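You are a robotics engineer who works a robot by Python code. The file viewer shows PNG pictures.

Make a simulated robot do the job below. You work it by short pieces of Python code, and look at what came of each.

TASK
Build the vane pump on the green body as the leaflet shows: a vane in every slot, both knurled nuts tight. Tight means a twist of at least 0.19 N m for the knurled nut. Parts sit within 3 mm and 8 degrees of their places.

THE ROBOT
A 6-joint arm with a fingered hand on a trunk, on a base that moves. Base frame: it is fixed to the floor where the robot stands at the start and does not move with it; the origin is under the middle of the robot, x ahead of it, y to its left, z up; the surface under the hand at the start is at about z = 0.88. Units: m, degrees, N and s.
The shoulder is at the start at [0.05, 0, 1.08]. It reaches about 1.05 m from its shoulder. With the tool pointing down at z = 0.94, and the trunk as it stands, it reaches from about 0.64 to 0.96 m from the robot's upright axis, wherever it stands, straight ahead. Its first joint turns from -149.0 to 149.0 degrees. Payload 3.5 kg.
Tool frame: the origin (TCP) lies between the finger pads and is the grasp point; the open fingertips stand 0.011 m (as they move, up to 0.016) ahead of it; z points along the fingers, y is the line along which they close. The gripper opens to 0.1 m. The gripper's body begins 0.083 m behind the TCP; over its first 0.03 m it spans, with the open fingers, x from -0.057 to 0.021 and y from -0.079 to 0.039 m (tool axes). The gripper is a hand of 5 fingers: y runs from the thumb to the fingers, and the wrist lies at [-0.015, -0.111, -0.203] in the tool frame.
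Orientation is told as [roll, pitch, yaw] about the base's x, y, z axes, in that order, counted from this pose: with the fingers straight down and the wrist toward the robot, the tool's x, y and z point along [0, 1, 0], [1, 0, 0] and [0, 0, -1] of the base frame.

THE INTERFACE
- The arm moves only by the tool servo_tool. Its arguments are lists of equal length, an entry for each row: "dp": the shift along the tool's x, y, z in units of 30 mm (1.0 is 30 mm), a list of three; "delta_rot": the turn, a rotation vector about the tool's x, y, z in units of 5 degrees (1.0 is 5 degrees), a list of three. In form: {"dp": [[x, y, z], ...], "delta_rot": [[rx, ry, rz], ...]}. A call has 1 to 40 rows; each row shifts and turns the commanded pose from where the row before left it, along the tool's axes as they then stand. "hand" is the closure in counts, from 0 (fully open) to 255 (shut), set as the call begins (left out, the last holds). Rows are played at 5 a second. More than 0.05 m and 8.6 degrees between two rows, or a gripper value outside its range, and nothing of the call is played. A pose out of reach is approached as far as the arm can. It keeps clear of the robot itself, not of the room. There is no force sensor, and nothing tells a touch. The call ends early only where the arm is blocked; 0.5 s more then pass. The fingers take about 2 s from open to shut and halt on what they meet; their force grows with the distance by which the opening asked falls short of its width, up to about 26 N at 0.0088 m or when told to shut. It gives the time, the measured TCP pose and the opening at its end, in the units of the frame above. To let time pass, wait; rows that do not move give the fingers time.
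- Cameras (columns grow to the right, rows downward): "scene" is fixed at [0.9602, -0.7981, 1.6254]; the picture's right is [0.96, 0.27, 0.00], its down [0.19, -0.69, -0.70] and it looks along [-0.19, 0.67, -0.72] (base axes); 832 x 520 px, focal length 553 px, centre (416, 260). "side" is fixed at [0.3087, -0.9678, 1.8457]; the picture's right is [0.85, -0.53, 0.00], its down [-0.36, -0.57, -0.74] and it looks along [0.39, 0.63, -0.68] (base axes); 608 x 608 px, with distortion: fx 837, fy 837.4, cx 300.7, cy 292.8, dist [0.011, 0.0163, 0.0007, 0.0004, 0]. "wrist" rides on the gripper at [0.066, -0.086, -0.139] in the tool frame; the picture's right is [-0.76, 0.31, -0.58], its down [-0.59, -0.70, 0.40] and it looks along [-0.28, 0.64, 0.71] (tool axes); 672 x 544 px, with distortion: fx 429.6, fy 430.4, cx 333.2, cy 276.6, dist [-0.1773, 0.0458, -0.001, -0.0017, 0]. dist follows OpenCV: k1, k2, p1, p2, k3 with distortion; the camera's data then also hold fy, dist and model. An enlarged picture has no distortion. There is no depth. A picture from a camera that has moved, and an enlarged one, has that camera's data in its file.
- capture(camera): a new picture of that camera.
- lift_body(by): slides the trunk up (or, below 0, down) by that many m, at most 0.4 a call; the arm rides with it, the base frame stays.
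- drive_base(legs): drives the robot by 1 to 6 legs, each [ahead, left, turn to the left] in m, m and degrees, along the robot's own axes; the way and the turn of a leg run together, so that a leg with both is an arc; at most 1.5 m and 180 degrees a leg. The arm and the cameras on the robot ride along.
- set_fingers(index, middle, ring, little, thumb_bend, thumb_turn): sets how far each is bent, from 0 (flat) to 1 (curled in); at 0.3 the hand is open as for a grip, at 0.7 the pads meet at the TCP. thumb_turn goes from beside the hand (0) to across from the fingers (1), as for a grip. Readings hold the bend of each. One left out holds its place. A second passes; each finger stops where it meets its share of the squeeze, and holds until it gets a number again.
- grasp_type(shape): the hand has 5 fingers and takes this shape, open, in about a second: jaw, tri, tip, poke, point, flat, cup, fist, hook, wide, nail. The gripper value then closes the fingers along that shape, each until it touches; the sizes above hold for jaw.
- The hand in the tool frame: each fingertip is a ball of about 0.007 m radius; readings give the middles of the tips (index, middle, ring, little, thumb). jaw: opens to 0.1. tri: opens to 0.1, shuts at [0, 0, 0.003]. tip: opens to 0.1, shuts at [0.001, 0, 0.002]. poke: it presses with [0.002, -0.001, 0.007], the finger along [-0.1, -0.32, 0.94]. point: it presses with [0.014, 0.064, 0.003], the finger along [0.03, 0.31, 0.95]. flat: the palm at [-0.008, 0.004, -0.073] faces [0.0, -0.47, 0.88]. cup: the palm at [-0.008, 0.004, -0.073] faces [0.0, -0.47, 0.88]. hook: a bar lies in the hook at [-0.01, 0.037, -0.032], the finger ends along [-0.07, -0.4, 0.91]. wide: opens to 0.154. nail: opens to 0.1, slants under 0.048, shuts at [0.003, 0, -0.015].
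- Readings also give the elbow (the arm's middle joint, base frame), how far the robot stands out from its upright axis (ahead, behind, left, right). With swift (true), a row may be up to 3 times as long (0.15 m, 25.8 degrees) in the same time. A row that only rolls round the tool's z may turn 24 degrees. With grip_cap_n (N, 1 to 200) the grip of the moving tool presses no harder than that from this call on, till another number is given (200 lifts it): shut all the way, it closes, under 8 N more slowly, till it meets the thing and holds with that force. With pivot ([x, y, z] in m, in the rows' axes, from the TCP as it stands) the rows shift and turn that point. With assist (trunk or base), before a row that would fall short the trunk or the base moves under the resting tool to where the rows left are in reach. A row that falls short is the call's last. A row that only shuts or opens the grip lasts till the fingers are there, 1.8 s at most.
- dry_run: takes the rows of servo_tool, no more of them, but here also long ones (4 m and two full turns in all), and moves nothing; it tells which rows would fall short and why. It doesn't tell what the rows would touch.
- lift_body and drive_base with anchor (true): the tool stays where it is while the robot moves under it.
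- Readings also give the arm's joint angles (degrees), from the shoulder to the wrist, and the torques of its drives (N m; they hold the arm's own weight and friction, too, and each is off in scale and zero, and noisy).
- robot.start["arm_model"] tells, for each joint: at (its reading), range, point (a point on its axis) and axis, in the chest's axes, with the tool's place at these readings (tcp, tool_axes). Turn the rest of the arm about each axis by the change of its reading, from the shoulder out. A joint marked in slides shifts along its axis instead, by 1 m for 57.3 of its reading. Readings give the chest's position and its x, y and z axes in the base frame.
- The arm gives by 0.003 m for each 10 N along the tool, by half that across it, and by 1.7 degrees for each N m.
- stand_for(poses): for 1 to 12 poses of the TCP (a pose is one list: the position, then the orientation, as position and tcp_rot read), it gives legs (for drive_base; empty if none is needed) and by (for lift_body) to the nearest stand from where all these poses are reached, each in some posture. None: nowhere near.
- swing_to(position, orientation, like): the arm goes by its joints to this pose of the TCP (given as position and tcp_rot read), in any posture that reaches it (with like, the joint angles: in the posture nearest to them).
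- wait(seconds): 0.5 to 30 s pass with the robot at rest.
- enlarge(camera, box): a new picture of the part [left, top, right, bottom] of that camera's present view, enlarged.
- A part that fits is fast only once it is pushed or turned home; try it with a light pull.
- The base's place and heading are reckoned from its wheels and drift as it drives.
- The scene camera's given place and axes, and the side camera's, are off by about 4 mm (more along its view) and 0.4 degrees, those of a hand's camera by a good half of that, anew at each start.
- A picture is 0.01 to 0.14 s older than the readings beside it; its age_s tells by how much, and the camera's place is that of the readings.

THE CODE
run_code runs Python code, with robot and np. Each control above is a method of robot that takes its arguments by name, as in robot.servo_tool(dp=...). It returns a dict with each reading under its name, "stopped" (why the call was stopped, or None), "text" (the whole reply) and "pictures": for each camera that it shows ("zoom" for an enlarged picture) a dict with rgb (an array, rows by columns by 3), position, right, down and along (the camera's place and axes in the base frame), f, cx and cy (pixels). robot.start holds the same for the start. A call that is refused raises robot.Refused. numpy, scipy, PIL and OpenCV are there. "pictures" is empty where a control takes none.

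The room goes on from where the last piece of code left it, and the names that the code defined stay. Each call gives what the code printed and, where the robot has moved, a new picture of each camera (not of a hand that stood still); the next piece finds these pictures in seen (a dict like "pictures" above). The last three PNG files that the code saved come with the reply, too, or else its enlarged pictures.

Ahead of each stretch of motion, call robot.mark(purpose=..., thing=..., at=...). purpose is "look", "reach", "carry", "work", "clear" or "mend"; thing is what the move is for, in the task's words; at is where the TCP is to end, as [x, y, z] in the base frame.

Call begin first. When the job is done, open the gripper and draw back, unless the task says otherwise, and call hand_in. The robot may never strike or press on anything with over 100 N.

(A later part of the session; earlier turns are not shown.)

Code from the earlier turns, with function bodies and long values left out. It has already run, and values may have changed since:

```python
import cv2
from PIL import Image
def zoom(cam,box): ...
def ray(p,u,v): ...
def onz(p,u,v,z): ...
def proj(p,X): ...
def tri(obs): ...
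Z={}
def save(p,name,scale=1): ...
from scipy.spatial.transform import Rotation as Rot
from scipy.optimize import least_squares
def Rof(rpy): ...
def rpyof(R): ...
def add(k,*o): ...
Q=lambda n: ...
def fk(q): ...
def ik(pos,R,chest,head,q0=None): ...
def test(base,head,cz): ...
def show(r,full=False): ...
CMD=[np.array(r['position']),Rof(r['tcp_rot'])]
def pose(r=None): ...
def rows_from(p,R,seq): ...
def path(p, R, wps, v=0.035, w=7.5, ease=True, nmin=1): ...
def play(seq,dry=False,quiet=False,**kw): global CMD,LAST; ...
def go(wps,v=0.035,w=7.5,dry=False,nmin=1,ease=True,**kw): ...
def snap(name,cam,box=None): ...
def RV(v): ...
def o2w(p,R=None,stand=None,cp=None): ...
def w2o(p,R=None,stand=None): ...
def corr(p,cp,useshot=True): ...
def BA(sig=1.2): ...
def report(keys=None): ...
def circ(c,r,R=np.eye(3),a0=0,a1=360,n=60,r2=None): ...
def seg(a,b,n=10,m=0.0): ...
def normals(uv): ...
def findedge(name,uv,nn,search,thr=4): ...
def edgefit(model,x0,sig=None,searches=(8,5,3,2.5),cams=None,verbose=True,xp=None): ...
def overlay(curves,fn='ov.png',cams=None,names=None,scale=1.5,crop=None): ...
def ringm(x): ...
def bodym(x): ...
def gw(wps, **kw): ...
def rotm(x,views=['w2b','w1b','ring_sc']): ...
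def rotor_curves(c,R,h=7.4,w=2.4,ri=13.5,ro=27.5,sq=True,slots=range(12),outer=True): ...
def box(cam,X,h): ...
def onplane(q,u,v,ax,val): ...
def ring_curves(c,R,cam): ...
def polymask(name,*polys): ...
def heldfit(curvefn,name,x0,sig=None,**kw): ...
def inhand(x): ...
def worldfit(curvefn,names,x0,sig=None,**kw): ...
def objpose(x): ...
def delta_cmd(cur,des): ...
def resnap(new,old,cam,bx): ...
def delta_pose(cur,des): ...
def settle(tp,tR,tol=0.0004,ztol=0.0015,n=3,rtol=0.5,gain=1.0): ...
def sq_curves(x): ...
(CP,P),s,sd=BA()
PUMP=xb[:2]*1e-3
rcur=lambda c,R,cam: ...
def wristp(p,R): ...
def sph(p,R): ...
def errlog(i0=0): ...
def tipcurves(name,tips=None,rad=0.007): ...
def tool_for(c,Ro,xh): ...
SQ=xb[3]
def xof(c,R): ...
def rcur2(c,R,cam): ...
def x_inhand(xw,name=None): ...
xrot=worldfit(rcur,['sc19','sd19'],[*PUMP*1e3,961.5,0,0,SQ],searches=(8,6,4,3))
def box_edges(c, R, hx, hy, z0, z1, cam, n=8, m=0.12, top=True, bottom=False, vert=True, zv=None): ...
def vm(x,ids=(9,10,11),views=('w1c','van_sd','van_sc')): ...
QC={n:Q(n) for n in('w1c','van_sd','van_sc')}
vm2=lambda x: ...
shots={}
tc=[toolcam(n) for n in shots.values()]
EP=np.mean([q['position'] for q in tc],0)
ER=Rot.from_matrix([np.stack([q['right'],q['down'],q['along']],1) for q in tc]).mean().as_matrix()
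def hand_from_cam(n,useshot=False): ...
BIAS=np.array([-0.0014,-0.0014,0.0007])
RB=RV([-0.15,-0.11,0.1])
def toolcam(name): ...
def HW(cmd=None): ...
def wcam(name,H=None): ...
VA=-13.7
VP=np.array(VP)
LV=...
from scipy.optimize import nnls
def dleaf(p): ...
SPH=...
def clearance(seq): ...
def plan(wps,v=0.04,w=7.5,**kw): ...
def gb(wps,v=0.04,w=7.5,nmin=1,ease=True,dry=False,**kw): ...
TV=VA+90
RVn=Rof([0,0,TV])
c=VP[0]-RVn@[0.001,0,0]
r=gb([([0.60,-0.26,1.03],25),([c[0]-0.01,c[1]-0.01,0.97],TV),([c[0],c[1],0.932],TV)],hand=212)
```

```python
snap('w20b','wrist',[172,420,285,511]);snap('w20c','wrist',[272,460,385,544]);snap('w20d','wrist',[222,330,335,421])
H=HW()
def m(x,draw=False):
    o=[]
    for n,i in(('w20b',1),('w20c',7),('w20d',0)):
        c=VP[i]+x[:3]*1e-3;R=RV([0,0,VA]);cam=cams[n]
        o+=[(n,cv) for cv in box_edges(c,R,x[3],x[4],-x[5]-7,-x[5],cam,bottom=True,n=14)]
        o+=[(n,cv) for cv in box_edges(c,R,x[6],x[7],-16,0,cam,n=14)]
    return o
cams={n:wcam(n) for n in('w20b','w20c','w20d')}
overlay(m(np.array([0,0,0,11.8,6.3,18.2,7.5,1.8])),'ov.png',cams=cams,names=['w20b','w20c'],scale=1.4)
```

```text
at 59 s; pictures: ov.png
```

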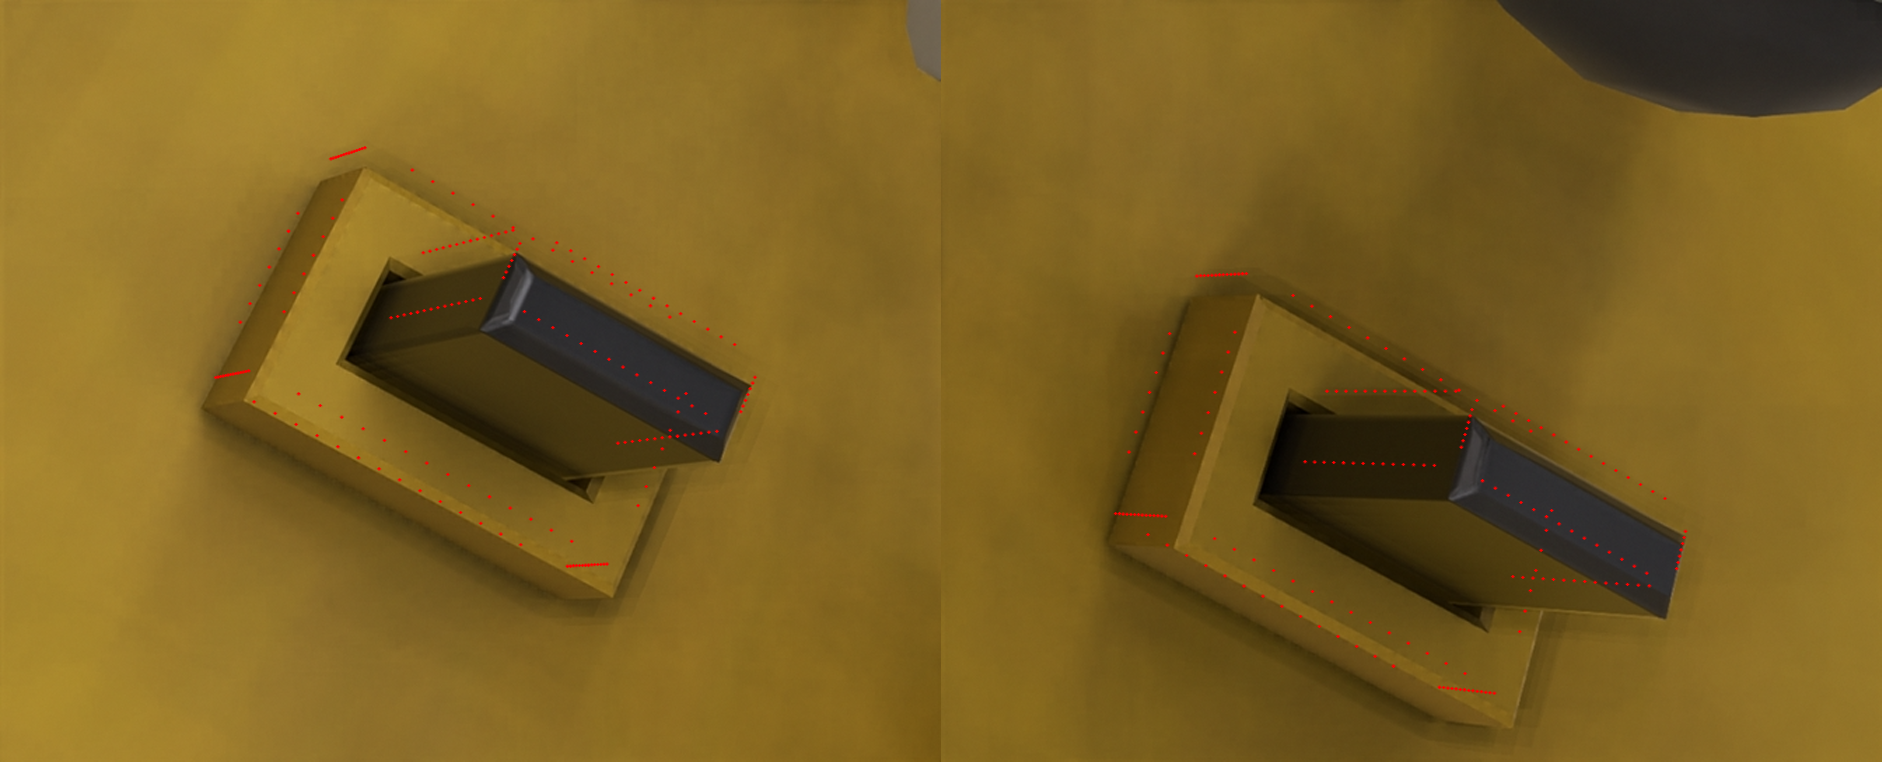

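```python
polymask('w20d',[(330,200),(440,180),(672,260),(672,544),(330,544),(290,380)])
x=edgefit(m,[-0.35,-1.4,0,11.8,6.3,18.2,7.5,1.85],cams=cams,searches=(8,6,4,3));overlay(m(x),'ov.png',cams=cams,names=['w20b','w20d'],scale=1.4)
cb=cams['w20b'];zt=VP[1][2]+x[2]*1e-3
pts=np.array([onz(cb,u/1.4,v/1.4,zt-0.0005) for u,v in[(517,254),(481,329),(720,461),(752,388)]]);print(np.linalg.norm(pts-np.roll(pts,1,0),axis=1)*1e3)
```

```text
fit [ 0.17 -1.28 -1.26 12.01  6.5  16.83  7.5   1.9 ] n 419 of 567 medabs 0.62 sd [0.03 0.01 0.07 0.02 0.01 0.06 0.02 0.01]
[15.1393  3.9213 15.0561  3.8514]
at 59 s; pictures: ov.png
```

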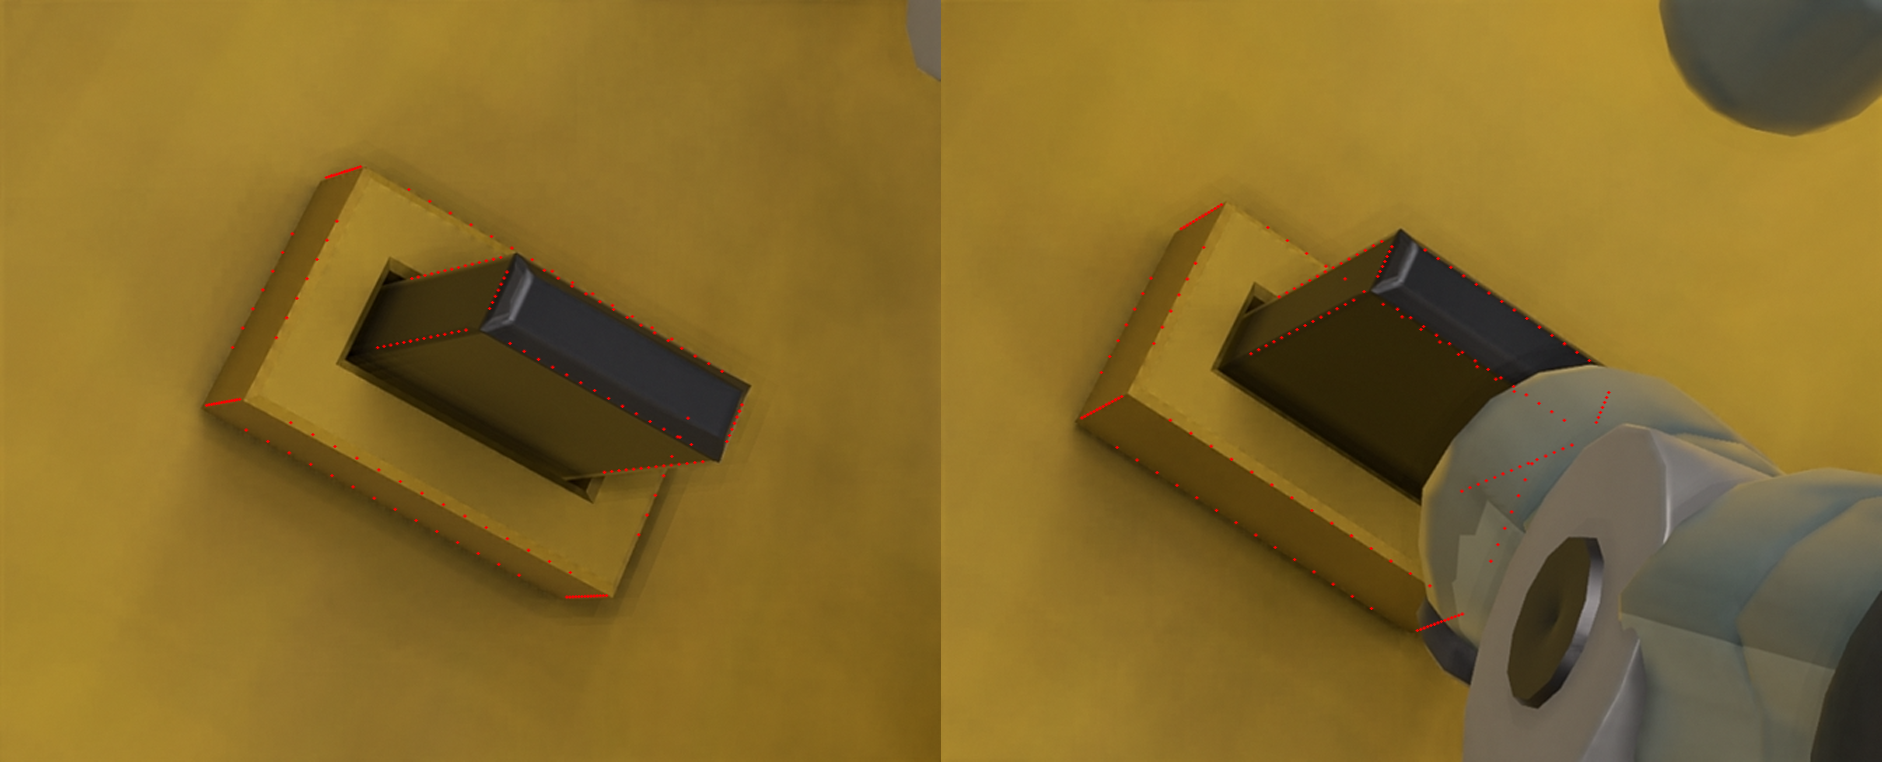

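```python
TOFF=np.array([0.17,-1.28,-0.45])*1e-3   # tray as the hand model sees it
c=VP[0]+TOFF-RVn@[0.0005,0,0]+[0,0,-0.0022]
r=gb([(c,TV)],v=0.008)
snap('w21a','wrist',[250,320,363,411])
r=play([tuple(CMD)]*2,hand=255,grip_cap_n=10);print(r['bend'],r['fingertips'])
snap('w22a','wrist',[250,320,363,411]);snap('sc22','scene',box('scene',c+[0,0,0.0],70))
```

```text
t 60.1 pos [ 0.7343 -0.2007  0.9072] rot [0.3, 0.1, 75.9] err mm [ 0.3 -1.6 -0.6] deg [-0.17  0.21 -0.12] w 0.0163 stop None
t 62.0 pos [ 0.7343 -0.2008  0.9073] rot [0.3, 0.1, 75.9] err mm [ 0.3 -1.7 -0.5] deg [-0.17  0.21 -0.12] w 0.0037 stop None
[0.69, 0.9, 0.93, 0.96, 0.7, 1.0] [[0.0012, 0.0101, 0.0019], [-0.0088, -0.0111, -0.0309], [-0.0239, -0.0159, -0.0409], [-0.033, -0.0158, -0.0494], [0.0014, -0.0085, 0.0035]]
at 62 s; pictures: scene, wrist, side, 146_zoom.png, 148_zoom.png, 149_zoom.png
```

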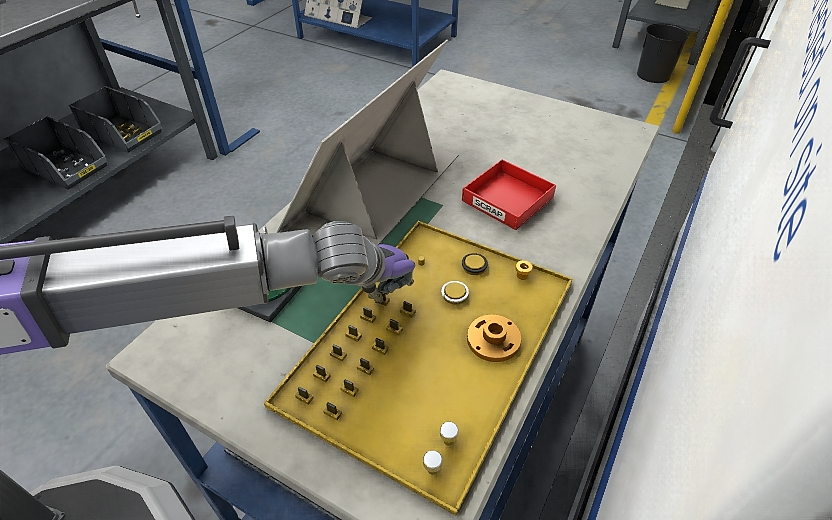

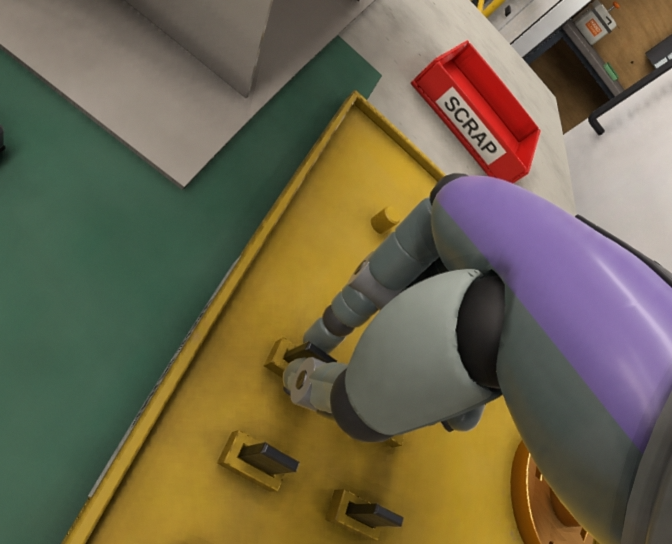

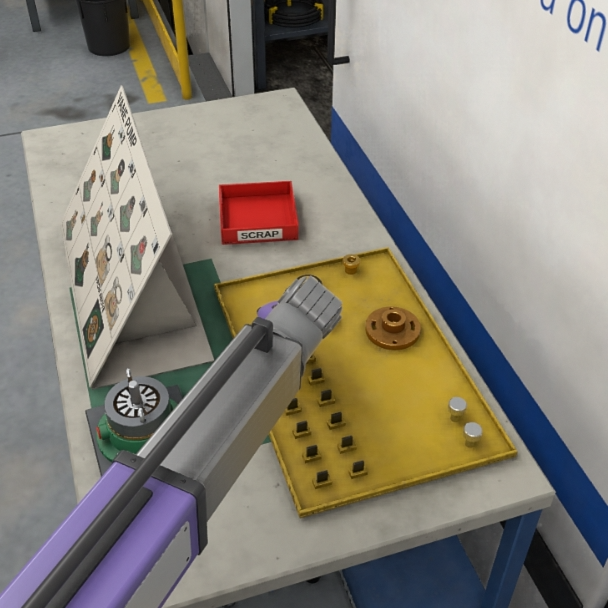

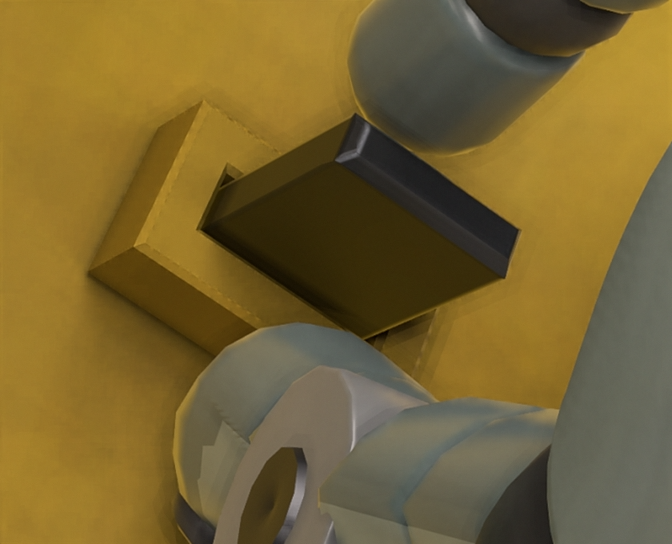

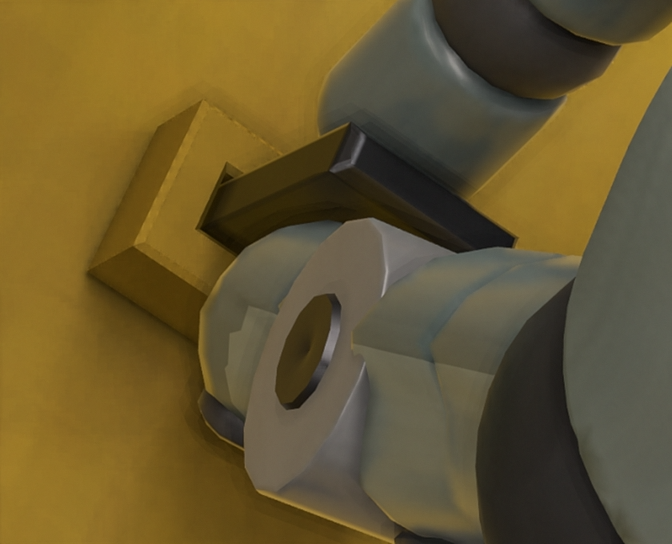

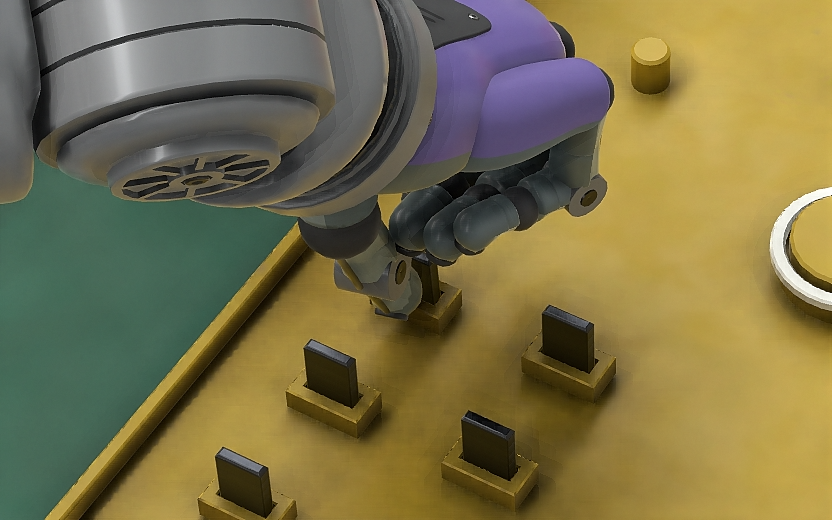

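```python
def vane_curves(c,R,cam,n=14):
    # c: centre of the vane's top face; R: x width, y thickness, z up
    o=box_edges(c,R,7.5,1.9,-23.8,-0.8,cam,n=n,bottom=True,m=0.06)
    return o
cams={'w21a':toolcam('w21a')}
def vm3(x,n='w21a'):
    c,R=inhand(np.r_[x[:3],0,0,0]);cam=toolcam(n)
    return [(n,cv) for cv in box_edges(c,R,7.5,1.9,-17,-0.8,cam,n=14)]+[(n,cv) for cv in box_edges(c,R,12.0,6.5,-24.6,-17.6,cam,n=14,bottom=True)]
polymask('w21a',[(170,544),(175,400),(225,340),(300,315),(370,335),(440,395),(550,400),(570,290),(672,130),(672,544)])
x21=edgefit(vm3,[0.5,0,-2.2],sig=[3,3,.3],cams=cams,searches=(15,8,4,3))
robot.mark(purpose='carry',thing='vane 1',at=[0.509,-0.231,0.976])
r=go([(CMD[0]+[0,0,0.03],CMD[1])],v=0.008);print(r['bend'],r['fingertips'])
snap('w23a','wrist',[250,320,363,411]);snap('sc23','scene',box('scene',c+[0,0,0.03],70))
```

```text
fit [-0.39  0.87 -2.91] n 147 of 189 medabs 0.81 sd [0.05 0.08 0.13]
t 63.7 pos [ 0.7318 -0.2007  0.9385] rot [0.3, 0.1, 75.9] err mm [-2.2 -1.6  0.7] deg [-0.17  0.21 -0.12] w 0.0026 stop None
[0.7, 0.94, 1.0, 1.0, 0.7, 1.0] [[0.0018, 0.0091, 0.002], [-0.0084, -0.0118, -0.0379], [-0.0226, -0.0204, -0.0549], [-0.032, -0.0168, -0.0631], [0.0011, -0.0048, 0.0034]]
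at 64 s; pictures: scene, wrist, side, 152_zoom.png, 153_zoom.png
```

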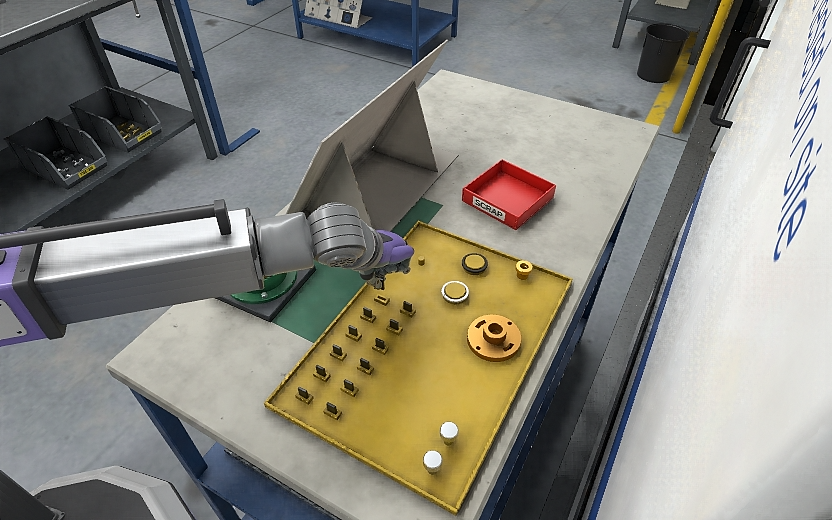

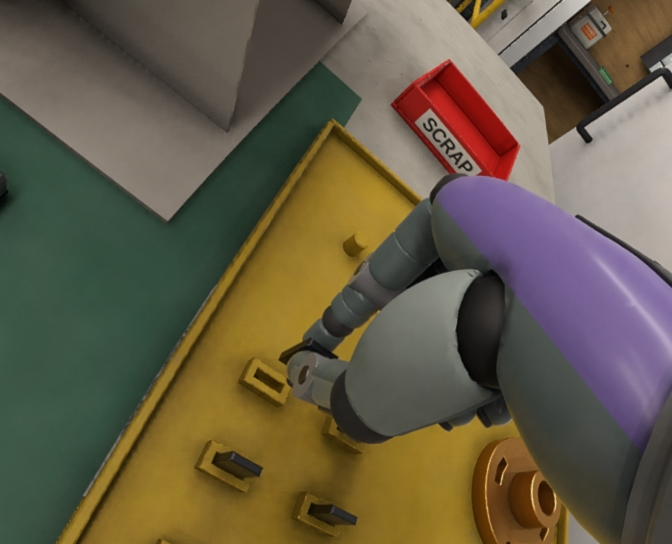

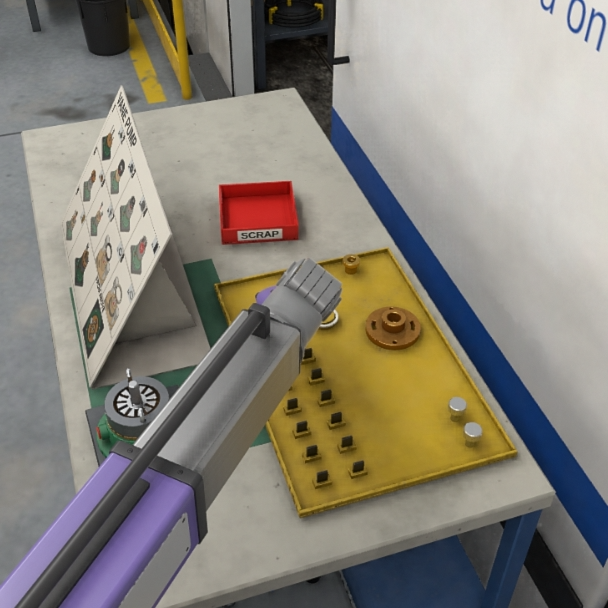

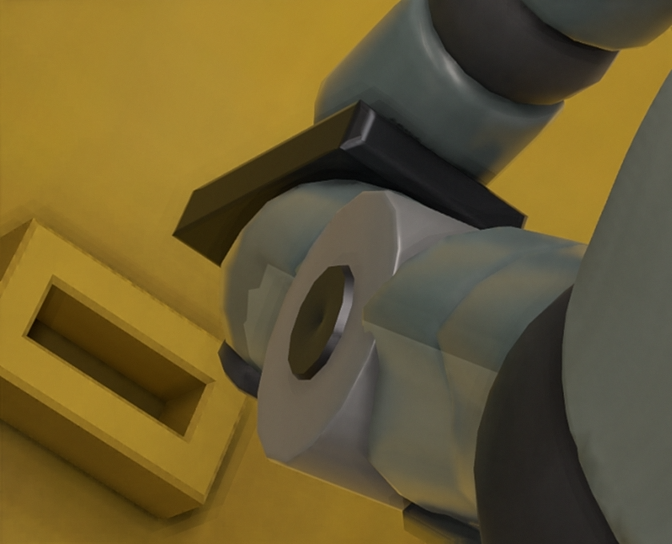

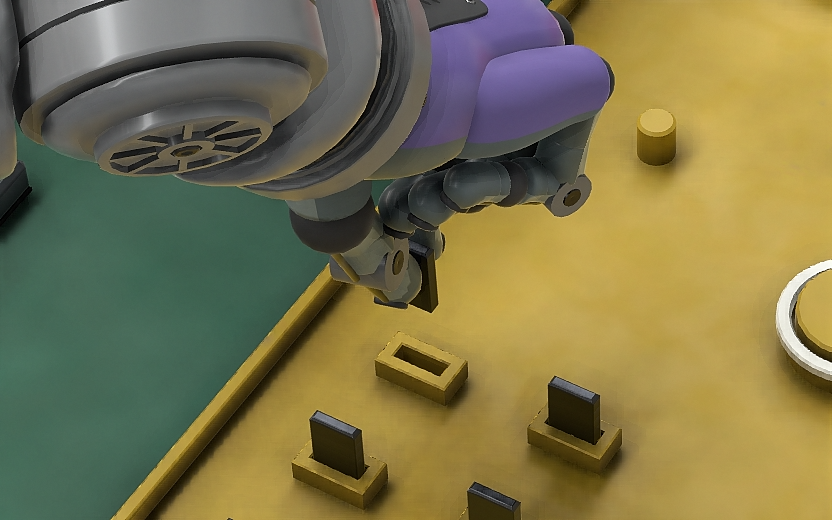

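```python
def vane_sil(c,R,cam=None,n=16):
    T=lambda a,b,n,m=0.08:c+seg(a,b,n,m)*1e-3@R.T
    X,Y,S,B=7.5,-1.9,-0.8,-24.6   # object y is -tool y
    return [T([X,Y,S],[X,Y,B],22,.05),T([X,Y,B],[X,-Y,B],8,.15),T([X,-Y,B],[2.0,-Y,B],10,.1),T([X,Y,S],[-X,Y,S],16,.06),T([X,-Y,S],[X,-Y,B],16,.1)]
def vpts(c,R): return c+np.array([[7.5,-1.9,-.8],[7.5,1.9,-.8],[7.5,1.9,-24.6],[7.5,-1.9,-24.6],[-7.5,-1.9,-.8]])*1e-3@R.T
q=toolcam('w23a');uv=np.array([(360,100),(340,149),(173,234),(194,192),(527,217)])
s=least_squares(lambda x:np.r_[(proj(q,vpts(*inhand(x)))-uv).ravel(),(x[2]+2.9)/0.3],[0,1,-2.9,0,0,0]);print(s.x,np.round(s.fun,1))
xh=heldfit(vane_sil,'w23a',s.x,sig=[2,2,.3,5,5,5],searches=(4,3,2.5))
ch,Rh=inhand(xh);print('bottom centre in tool',(ch+Rh@[0,0,-0.0246])*1e3)
qs=toolcam('sc23');cv=[('sc23',e) for e in box_edges(ch,Rh,7.5,1.9,-24.6,-.8,qs,bottom=True)]
overlay(cv,'ov2.png',cams={'sc23':qs},scale=2)
```

```text
[-0.4027  2.0762 -3.0367 -1.2401 -0.4717  0.7071] [-0.3  1.9  0.4 -1.6  0.8  0.1 -0.6 -0.2 -0.4 -0.1 -0.5]
fit [-0.44  2.21 -3.07 -0.34 -0.05  0.09] n 70 of 72 medabs 0.51 sd [0.13 0.2  0.3  0.18 0.2  0.32]
bottom centre in tool [-0.4617  2.357  21.5264]
at 64 s; pictures: ov.png, ov2.png
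```

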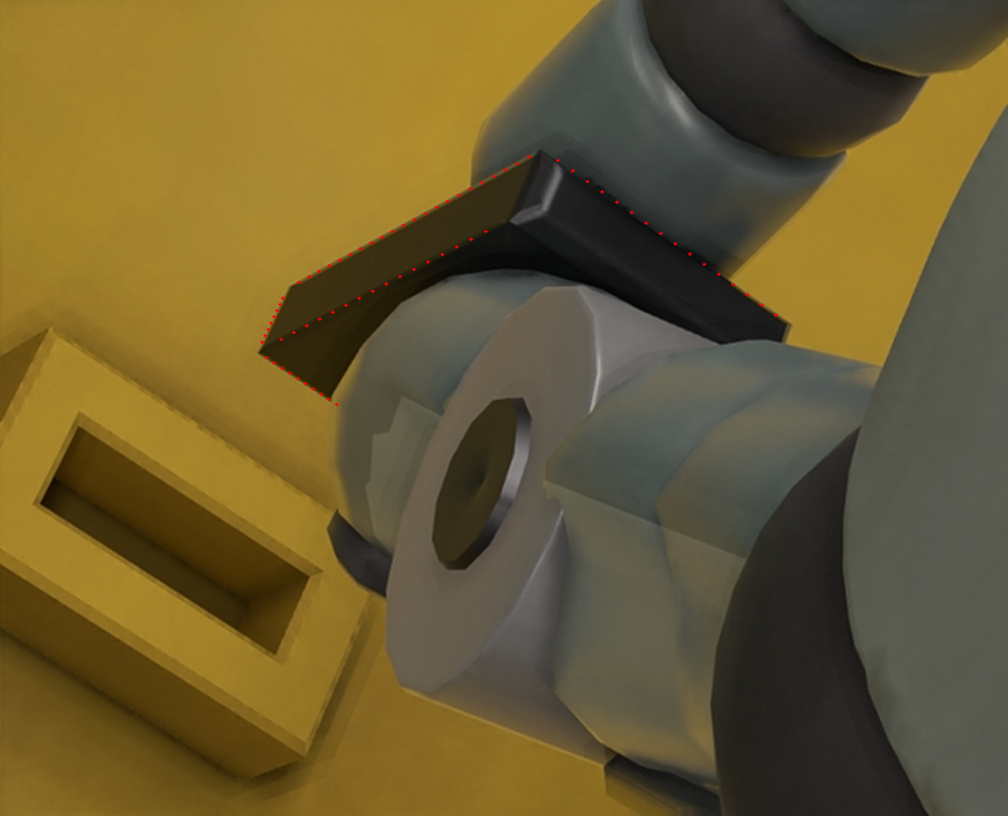

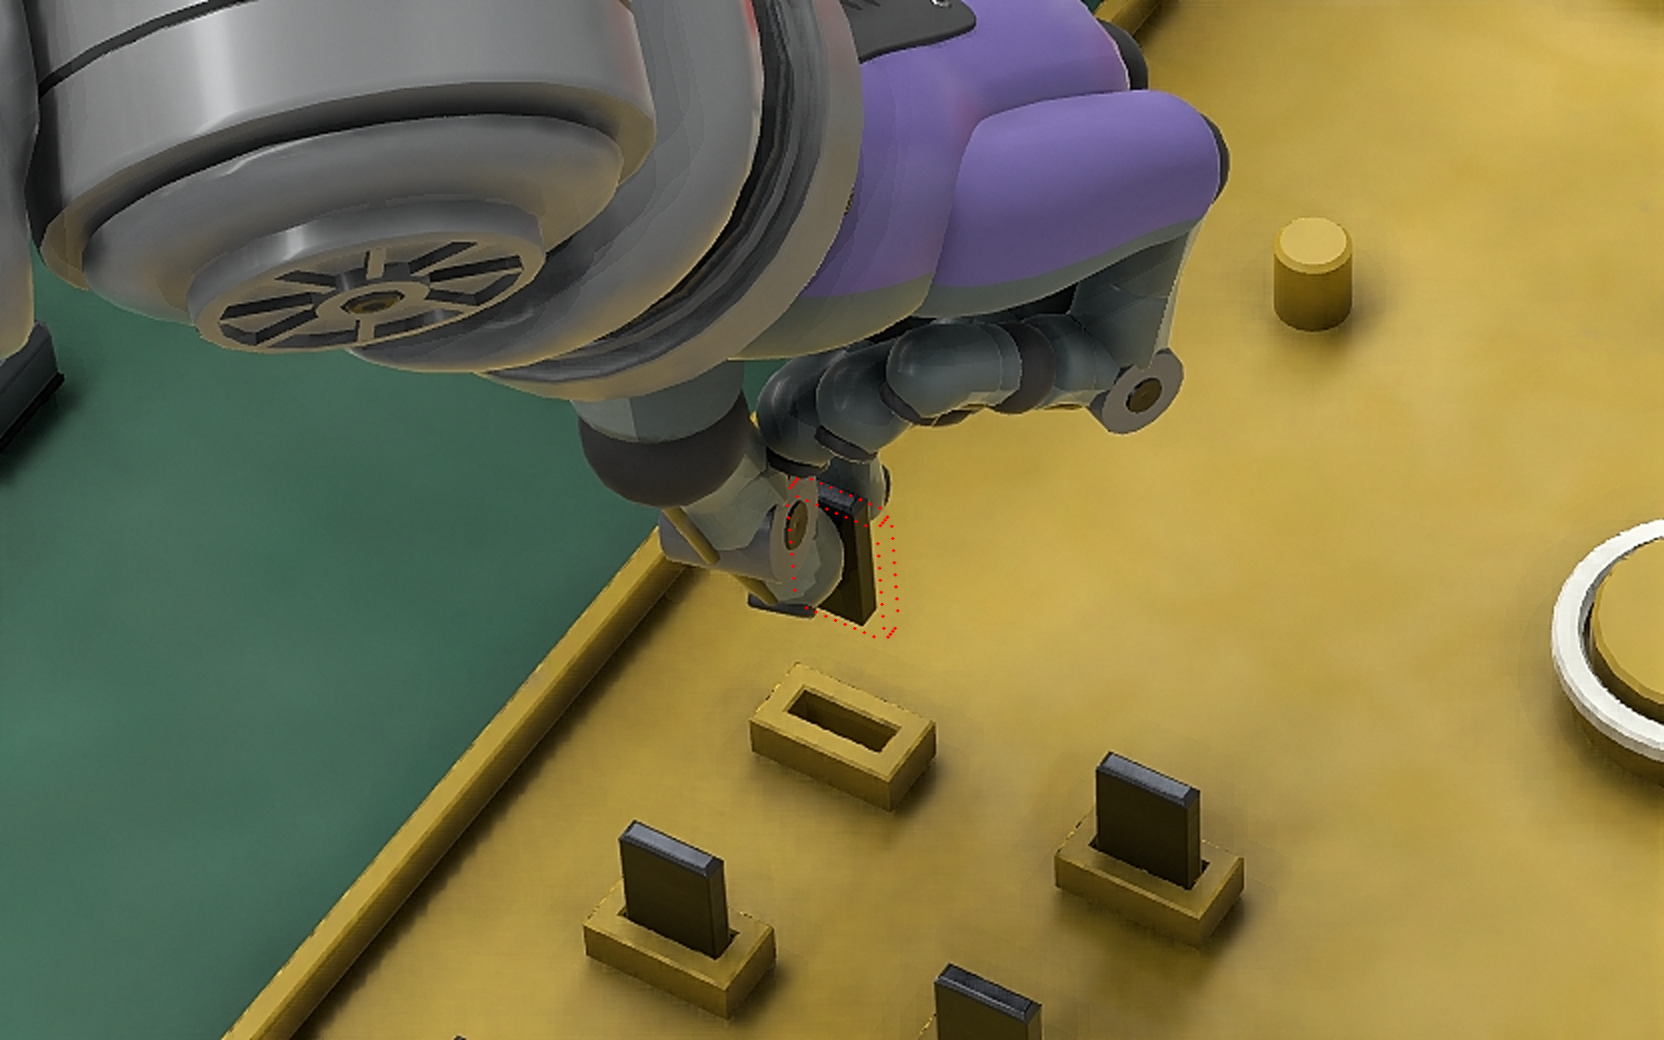

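```python
def holder_curves(i,cam,vane=True):
    c=VP[i];R=RV([0,0,VA])
    o=box_edges(c,R,12.0,6.5,-24.6,-17.6,cam,n=12,bottom=True)
    if vane: o+=box_edges(c,R,7.5,1.9,-17,-0.8,cam,n=12)
    else: o+=box_edges(c,R,8.2,2.6,-17.6,-17.6,cam,n=12,vert=False)
    return o
def locate(names,curvefn,x0=np.zeros(6),sig=[3,3,3,.15,.15,.15],H=None,searches=(25,12,6,3),draw=True,verbose=True):
    # hand pose error (mm, deg; world axes, about the TCP) from known things in hand pictures
    H=H or HW(Z[names[0]]['cmd']);cams={n:wcam(n,H) for n in names};base=[(n,cv) for n in names for cv in curvefn(n,cams[n])]
    def m(x):
        dR=RV(x[3:]);return [(n,(cv-H[0]-x[:3]*1e-3)@dR+H[0]) for n,cv in base]
    x=edgefit(m,x0,sig=sig,cams=cams,searches=searches,xp=np.zeros(6),verbose=verbose)
    if draw: overlay(m(x),'ov.png',cams=cams,scale=min(1.5,2.8/len(names)))
    return x,(H[0]+x[:3]*1e-3,RV(x[3:])@H[1])
snap('w23b','wrist',[172,420,285,511]);snap('w23c','wrist',[272,460,385,544]);snap('w23d','wrist',[210,340,323,431])
ids={'b':1,'c':7}
x20,_=locate(['w20b','w20c'],lambda n,cam:holder_curves(ids[n[-1]],cam),x0=np.array([-.17,1.28,.45,0,0,0]),searches=(8,5,3))
polymask('w23d',[(450,0),(400,100),(440,300),(520,544),(672,544),(672,0)])
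for x0 in([-1.5,1.3,0,0,0,0],):
    x23,_=locate(['w23b','w23c'],lambda n,cam:holder_curves(ids[n[-1]],cam),x0=np.array(x0))
```

```text
fit [ 0.37  1.35 -0.16  0.1   0.24 -0.16] n 283 of 324 medabs 0.48 sd [0.05 0.04 0.11 0.05 0.05 0.02]
fit [-2.14  0.81 -0.04  0.09  0.2  -0.18] n 279 of 324 medabs 0.50 sd [0.05 0.04 0.12 0.05 0.05 0.02]
at 64 s; pictures: ov.png
```

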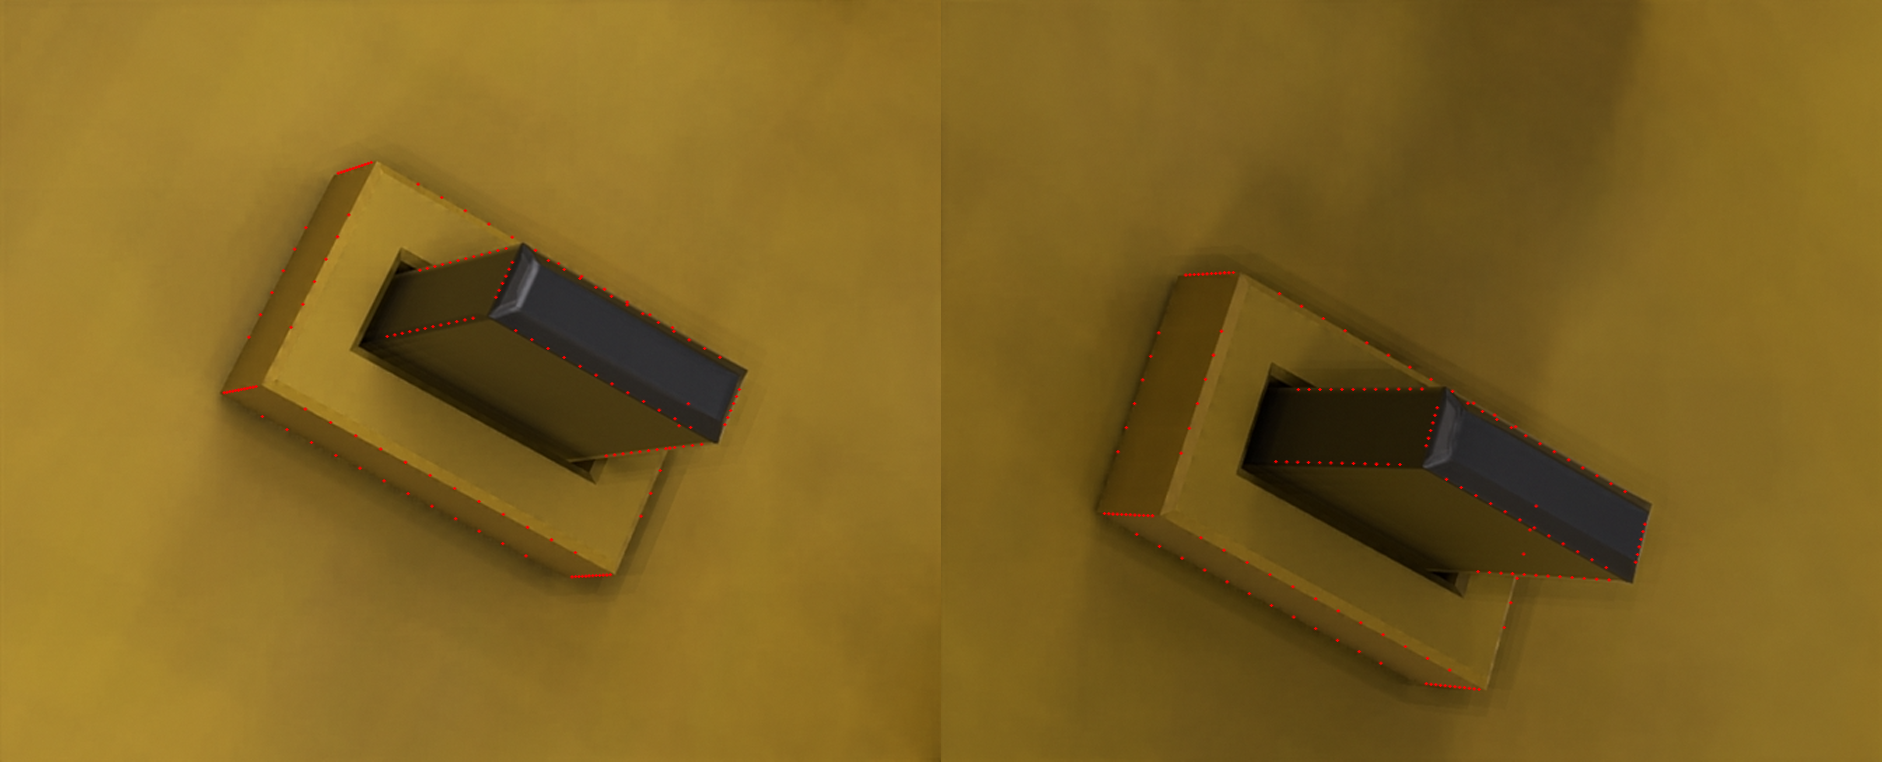

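```python
ROT=xrot.copy();ROT[3:5]=0
RINGX=np.array([506.3,-220.63,962.69,0,0,79.73])
def slot_frame(az,rot=None):
    rot=ROT if rot is None else rot
    k=round((az-rot[5]-15)/30);a=rot[5]+15+30*k;u=np.array([np.cos(np.radians(a)),np.sin(np.radians(a)),0])
    b=np.radians(a-RINGX[5]);rb=1/np.hypot(np.cos(b)/30.1,np.sin(b)/31.8)+(RINGX[:2]-rot[:2])@u[:2]
    rc=min((13.5+rb)/2,22.3)
    return rot[:3]*1e-3+u*rc*1e-3,a,rc
def vane_target(az,th,gap,rot=None):
    # pose of the vane (top centre) with its bottom gap above the rotor's top; th: hand yaw wanted
    c,a,rc=slot_frame(az,rot);ax=a if np.cos(np.radians(a-(th+90)))>0 else a+180
    return c+[0,0,gap+0.0246],RV([0,0,ax])
AZ,TH=273.7,3.7
p1,R1=tool_for(*vane_target(AZ,TH,0.004),xh);print(p1,rpyof(R1),slot_frame(AZ))
wps=[([0.70,-0.225,1.0],65),(p1+[0.035,-0.01,0.05],RV([0,0,8])@R1),(p1+[0,0,0.03],R1),(p1,R1)]
gb(wps,dry=True)
r=gb(wps);print(r['fingertips'])
snap('w24a','wrist',[250,320,363,411]);snap('w24b','wrist',[195,275,365,445])
pw=p1+[0,0,-0.01];snap('sc24','scene',box('scene',pw,70));snap('sd24','side',box('side',pw,51))
```

```text
[ 0.5052 -0.2424  0.9881] [0.0533 0.3402 3.5656] (array([ 0.5074, -0.2427,  0.9626]), np.float64(273.6579916510754), np.float64(21.609471883427332))
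every row is in reach
fingertips at the last pose, as now bent (base frame): [[0.515, -0.229, 0.985], [0.495, -0.241, 1.025], [0.488, -0.256, 1.042], [0.492, -0.265, 1.05], [0.502, -0.231, 0.984]]
t 66.8 pos [ 0.5074 -0.2322  0.9865] rot [0.1, 0.4, 3.3] err mm [-0.6 -2.3 -0.9] deg [-0.11 -0.05  0.01] w 0.0024 stop None
[[0.0018, 0.0091, 0.002], [-0.0077, -0.0139, -0.048], [-0.0226, -0.0204, -0.0549], [-0.032, -0.0168, -0.0631], [0.0011, -0.0048, 0.0034]]
at 67 s; pictures: scene, wrist, side, 161_zoom.png, 162_zoom.png, 163_zoom.png
```

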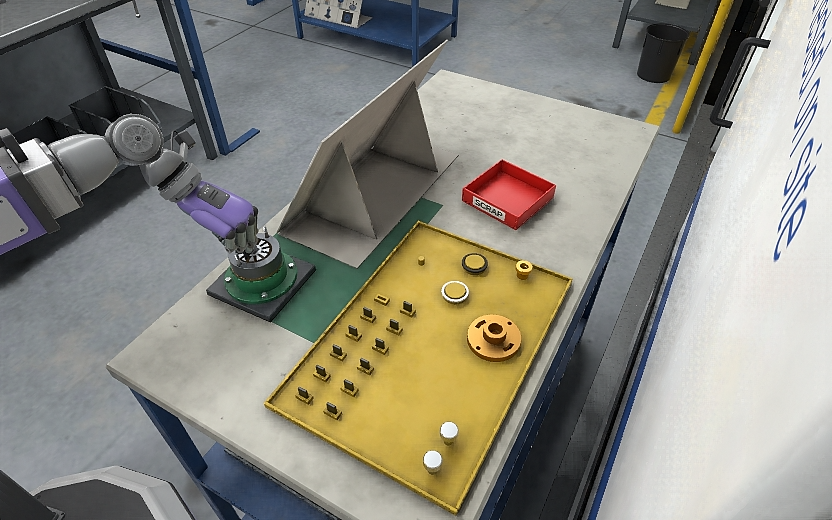

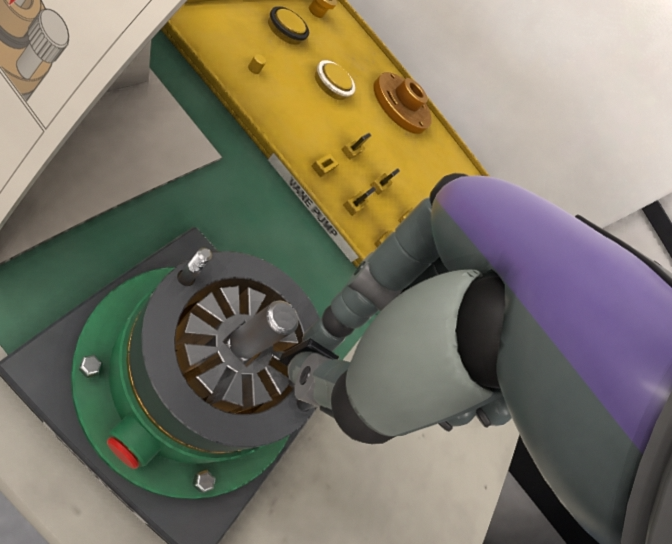

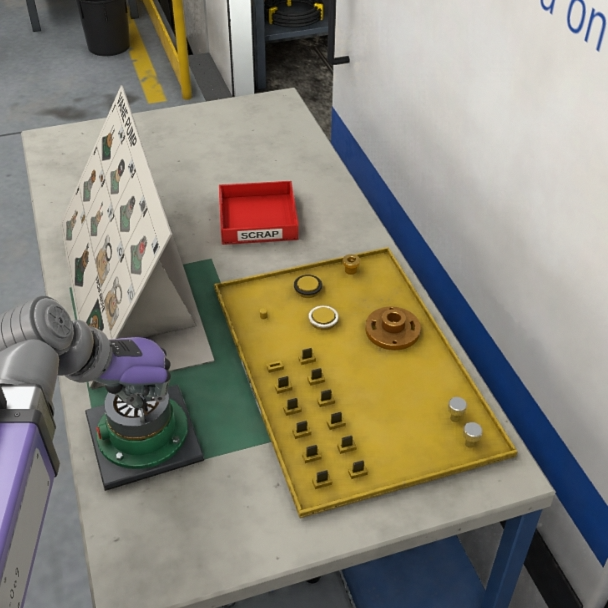

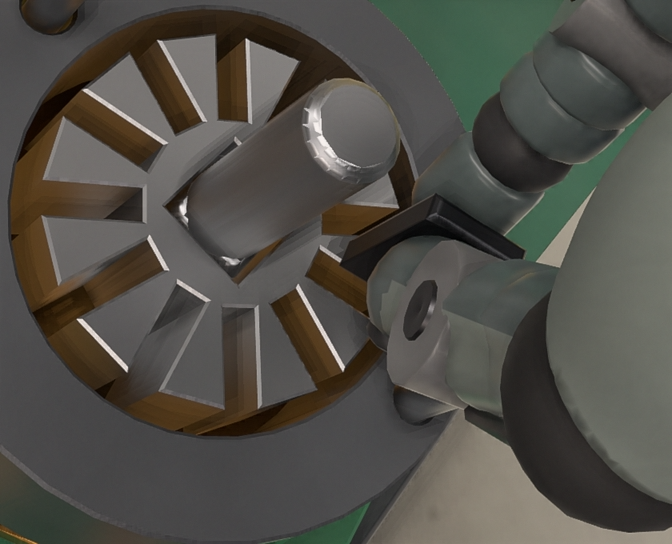

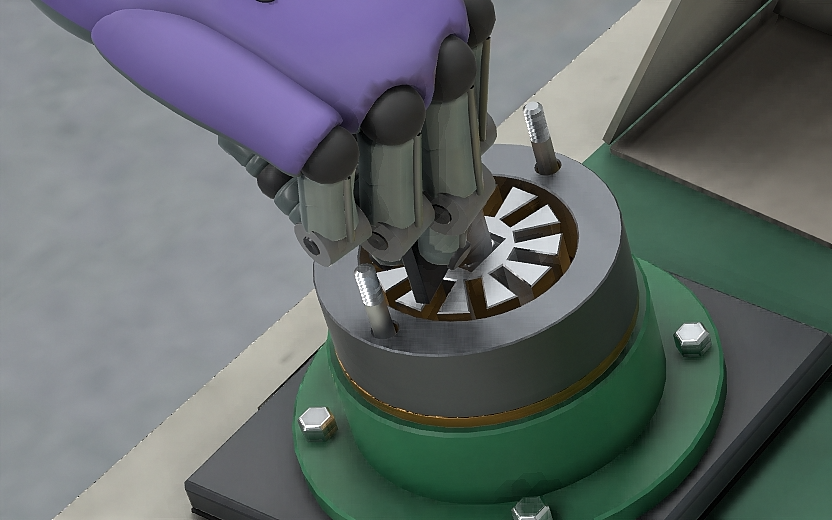

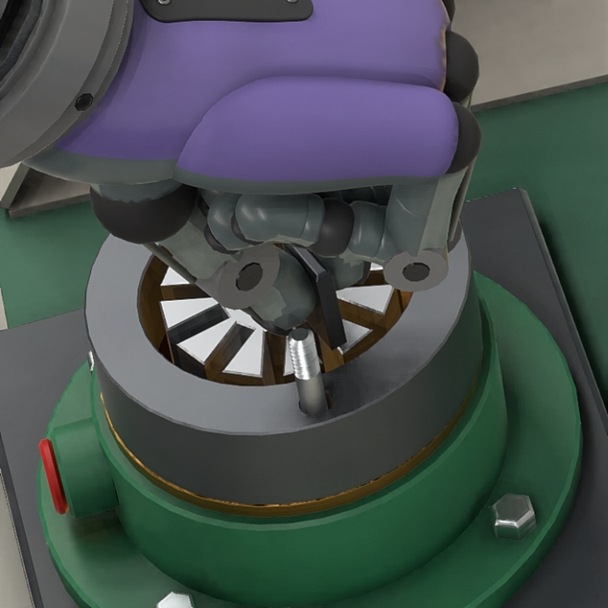

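```python
def topix(name,poly_n): return np.array(poly_n)*Z[name]['f']+[Z[name]['cx'],Z[name]['cy']]
def tonorm(name,poly): return (np.array(poly,float)-[Z[name]['cx'],Z[name]['cy']])/Z[name]['f']
HANDV=tonorm('w24b',[(600,-100),(540,35),(472,97),(462,127),(412,172),(404,198),(340,232),(330,266),(358,288),(358,327),(381,352),(384,393),(458,416),(497,434),(516,493),(560,600),(900,700),(900,-100)])
def hull_cyl(cam,c,rad,z0,z1):
    pts=np.vstack([circ([c[0],c[1],z],rad,n=24) for z in(z0,z1)]);return cv2.convexHull(np.float32(proj(cam,pts)))[:,0]
STUDS=[np.r_[PUMP+sg*0.0375*np.array([np.cos(np.radians(SQ)),np.sin(np.radians(SQ))]),0.9869] for sg in(1,-1)]
def pump_mask(name,H,hand=HANDV,pad=0.0):
    cam=wcam(name,H)
    polymask(name,topix(name,hand),hull_cyl(cam,PUMP,0.0076+pad,0.9626,0.998),*[hull_cyl(cam,s_,0.0036+pad,0.9626,0.987) for s_ in STUDS])
def pump_curves(n=None,cam=None):
    c,R=objpose(ROT);o=rotor_curves(c,R,7.4,2.39,13.45,26.95,sq=False)
    return o
def locate_rotor(name,x0=None,draw=True):
    H=HW(Z[name]['cmd']);pump_mask(name,H,pad=0.0015);cam=wcam(name,H)
    if x0 is None:
        # coarse search over a sideways shift by edge strength
        im=cv2.GaussianBlur(Z[name]['rgb'].astype(np.float32),(0,0),1.5)
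        gx=cv2.Sobel(im,cv2.CV_32F,1,0);gy=cv2.Sobel(im,cv2.CV_32F,0,1);gx[Z[name]['mask']]=0;gy[Z[name]['mask']]=0
        cs=pump_curves();pts=np.vstack(cs);nn=np.vstack([normals(proj(cam,c)) for c in cs]);best=(-1,None)
        for dx in np.arange(-4.5,4.51,.25):
            for dy in np.arange(-4.5,4.51,.25):
                uv=proj(cam,pts-[dx*1e-3,dy*1e-3,0]).astype(int);ok=(uv[:,0]>=0)&(uv[:,0]<672)&(uv[:,1]>=0)&(uv[:,1]<544)
                g=np.linalg.norm(gx[uv[ok,1],uv[ok,0]]*nn[ok,:1]+gy[uv[ok,1],uv[ok,0]]*nn[ok,1:],axis=1);sc=np.sqrt(g).sum()
                if sc>best[0]: best=(sc,np.array([dx,dy,0,0,0,0.]))
        x0=best[1]
    x,H2=locate([name],pump_curves,x0=x0,sig=[3,3,2,.15,.15,.3],searches=(8,5,3),draw=False,verbose=False)
    pump_mask(name,H2)
    return locate([name],pump_curves,x0=x,sig=[3,3,2,.15,.15,.3],searches=(4,3),draw=draw)
xl,H=locate_rotor('w24b');Image.open('ov.png').save('ov_rot.png')
xh=heldfit(vane_sil,'w24a',xh,sig=[2,2,.3,5,5,5],searches=(6,4,3,2.5))
def slot_err(H,xh,az,rot=None):
    ch,Rh=inhand(xh);cw,Rw=H[0]+H[1]@ch,H[1]@Rh;b=cw+Rw@[0,0,-0.0246];c,a,rc=slot_frame(az,rot);Rs=RV([0,0,a])
    e=Rs.T@(b-c)*1e3;ax=Rs.T@Rw[:,0];up=Rs.T@Rw[:,2]
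    print('vane bottom vs slot: radial %.2f across %.2f gap %.2f | yaw %.2f lean radial %.2f across %.2f'%(*e,np.degrees(np.arctan(ax[1]/ax[0])),np.degrees(up[0]),np.degrees(up[1])))
    return cw,Rw,e
cw,Rw,e=slot_err(H,xh,AZ)
overlay([(n,cv) for n in('sc24','sd24') for cv in box_edges(cw,Rw,7.5,1.9,-24.6,-.8,Q(n),bottom=True)],'ov2.png',scale=1.3)
```

```text
fit [ 1.49 -0.75  1.07  0.15  0.   -0.03] n 202 of 264 medabs 0.20 sd [0.07 0.06 0.16 0.11 0.11 0.06]
fit [-0.64  2.12 -3.07 -0.92 -0.11  3.05] n 65 of 72 medabs 0.38 sd [0.13 0.2  0.3  0.14 0.18 0.26]
vane bottom vs slot: radial 1.01 across 1.60 gap 5.07 | yaw 2.93 lean radial 0.09 across -0.59
at 67 s; pictures: ov_rot.png, ov.png, ov2.png
```

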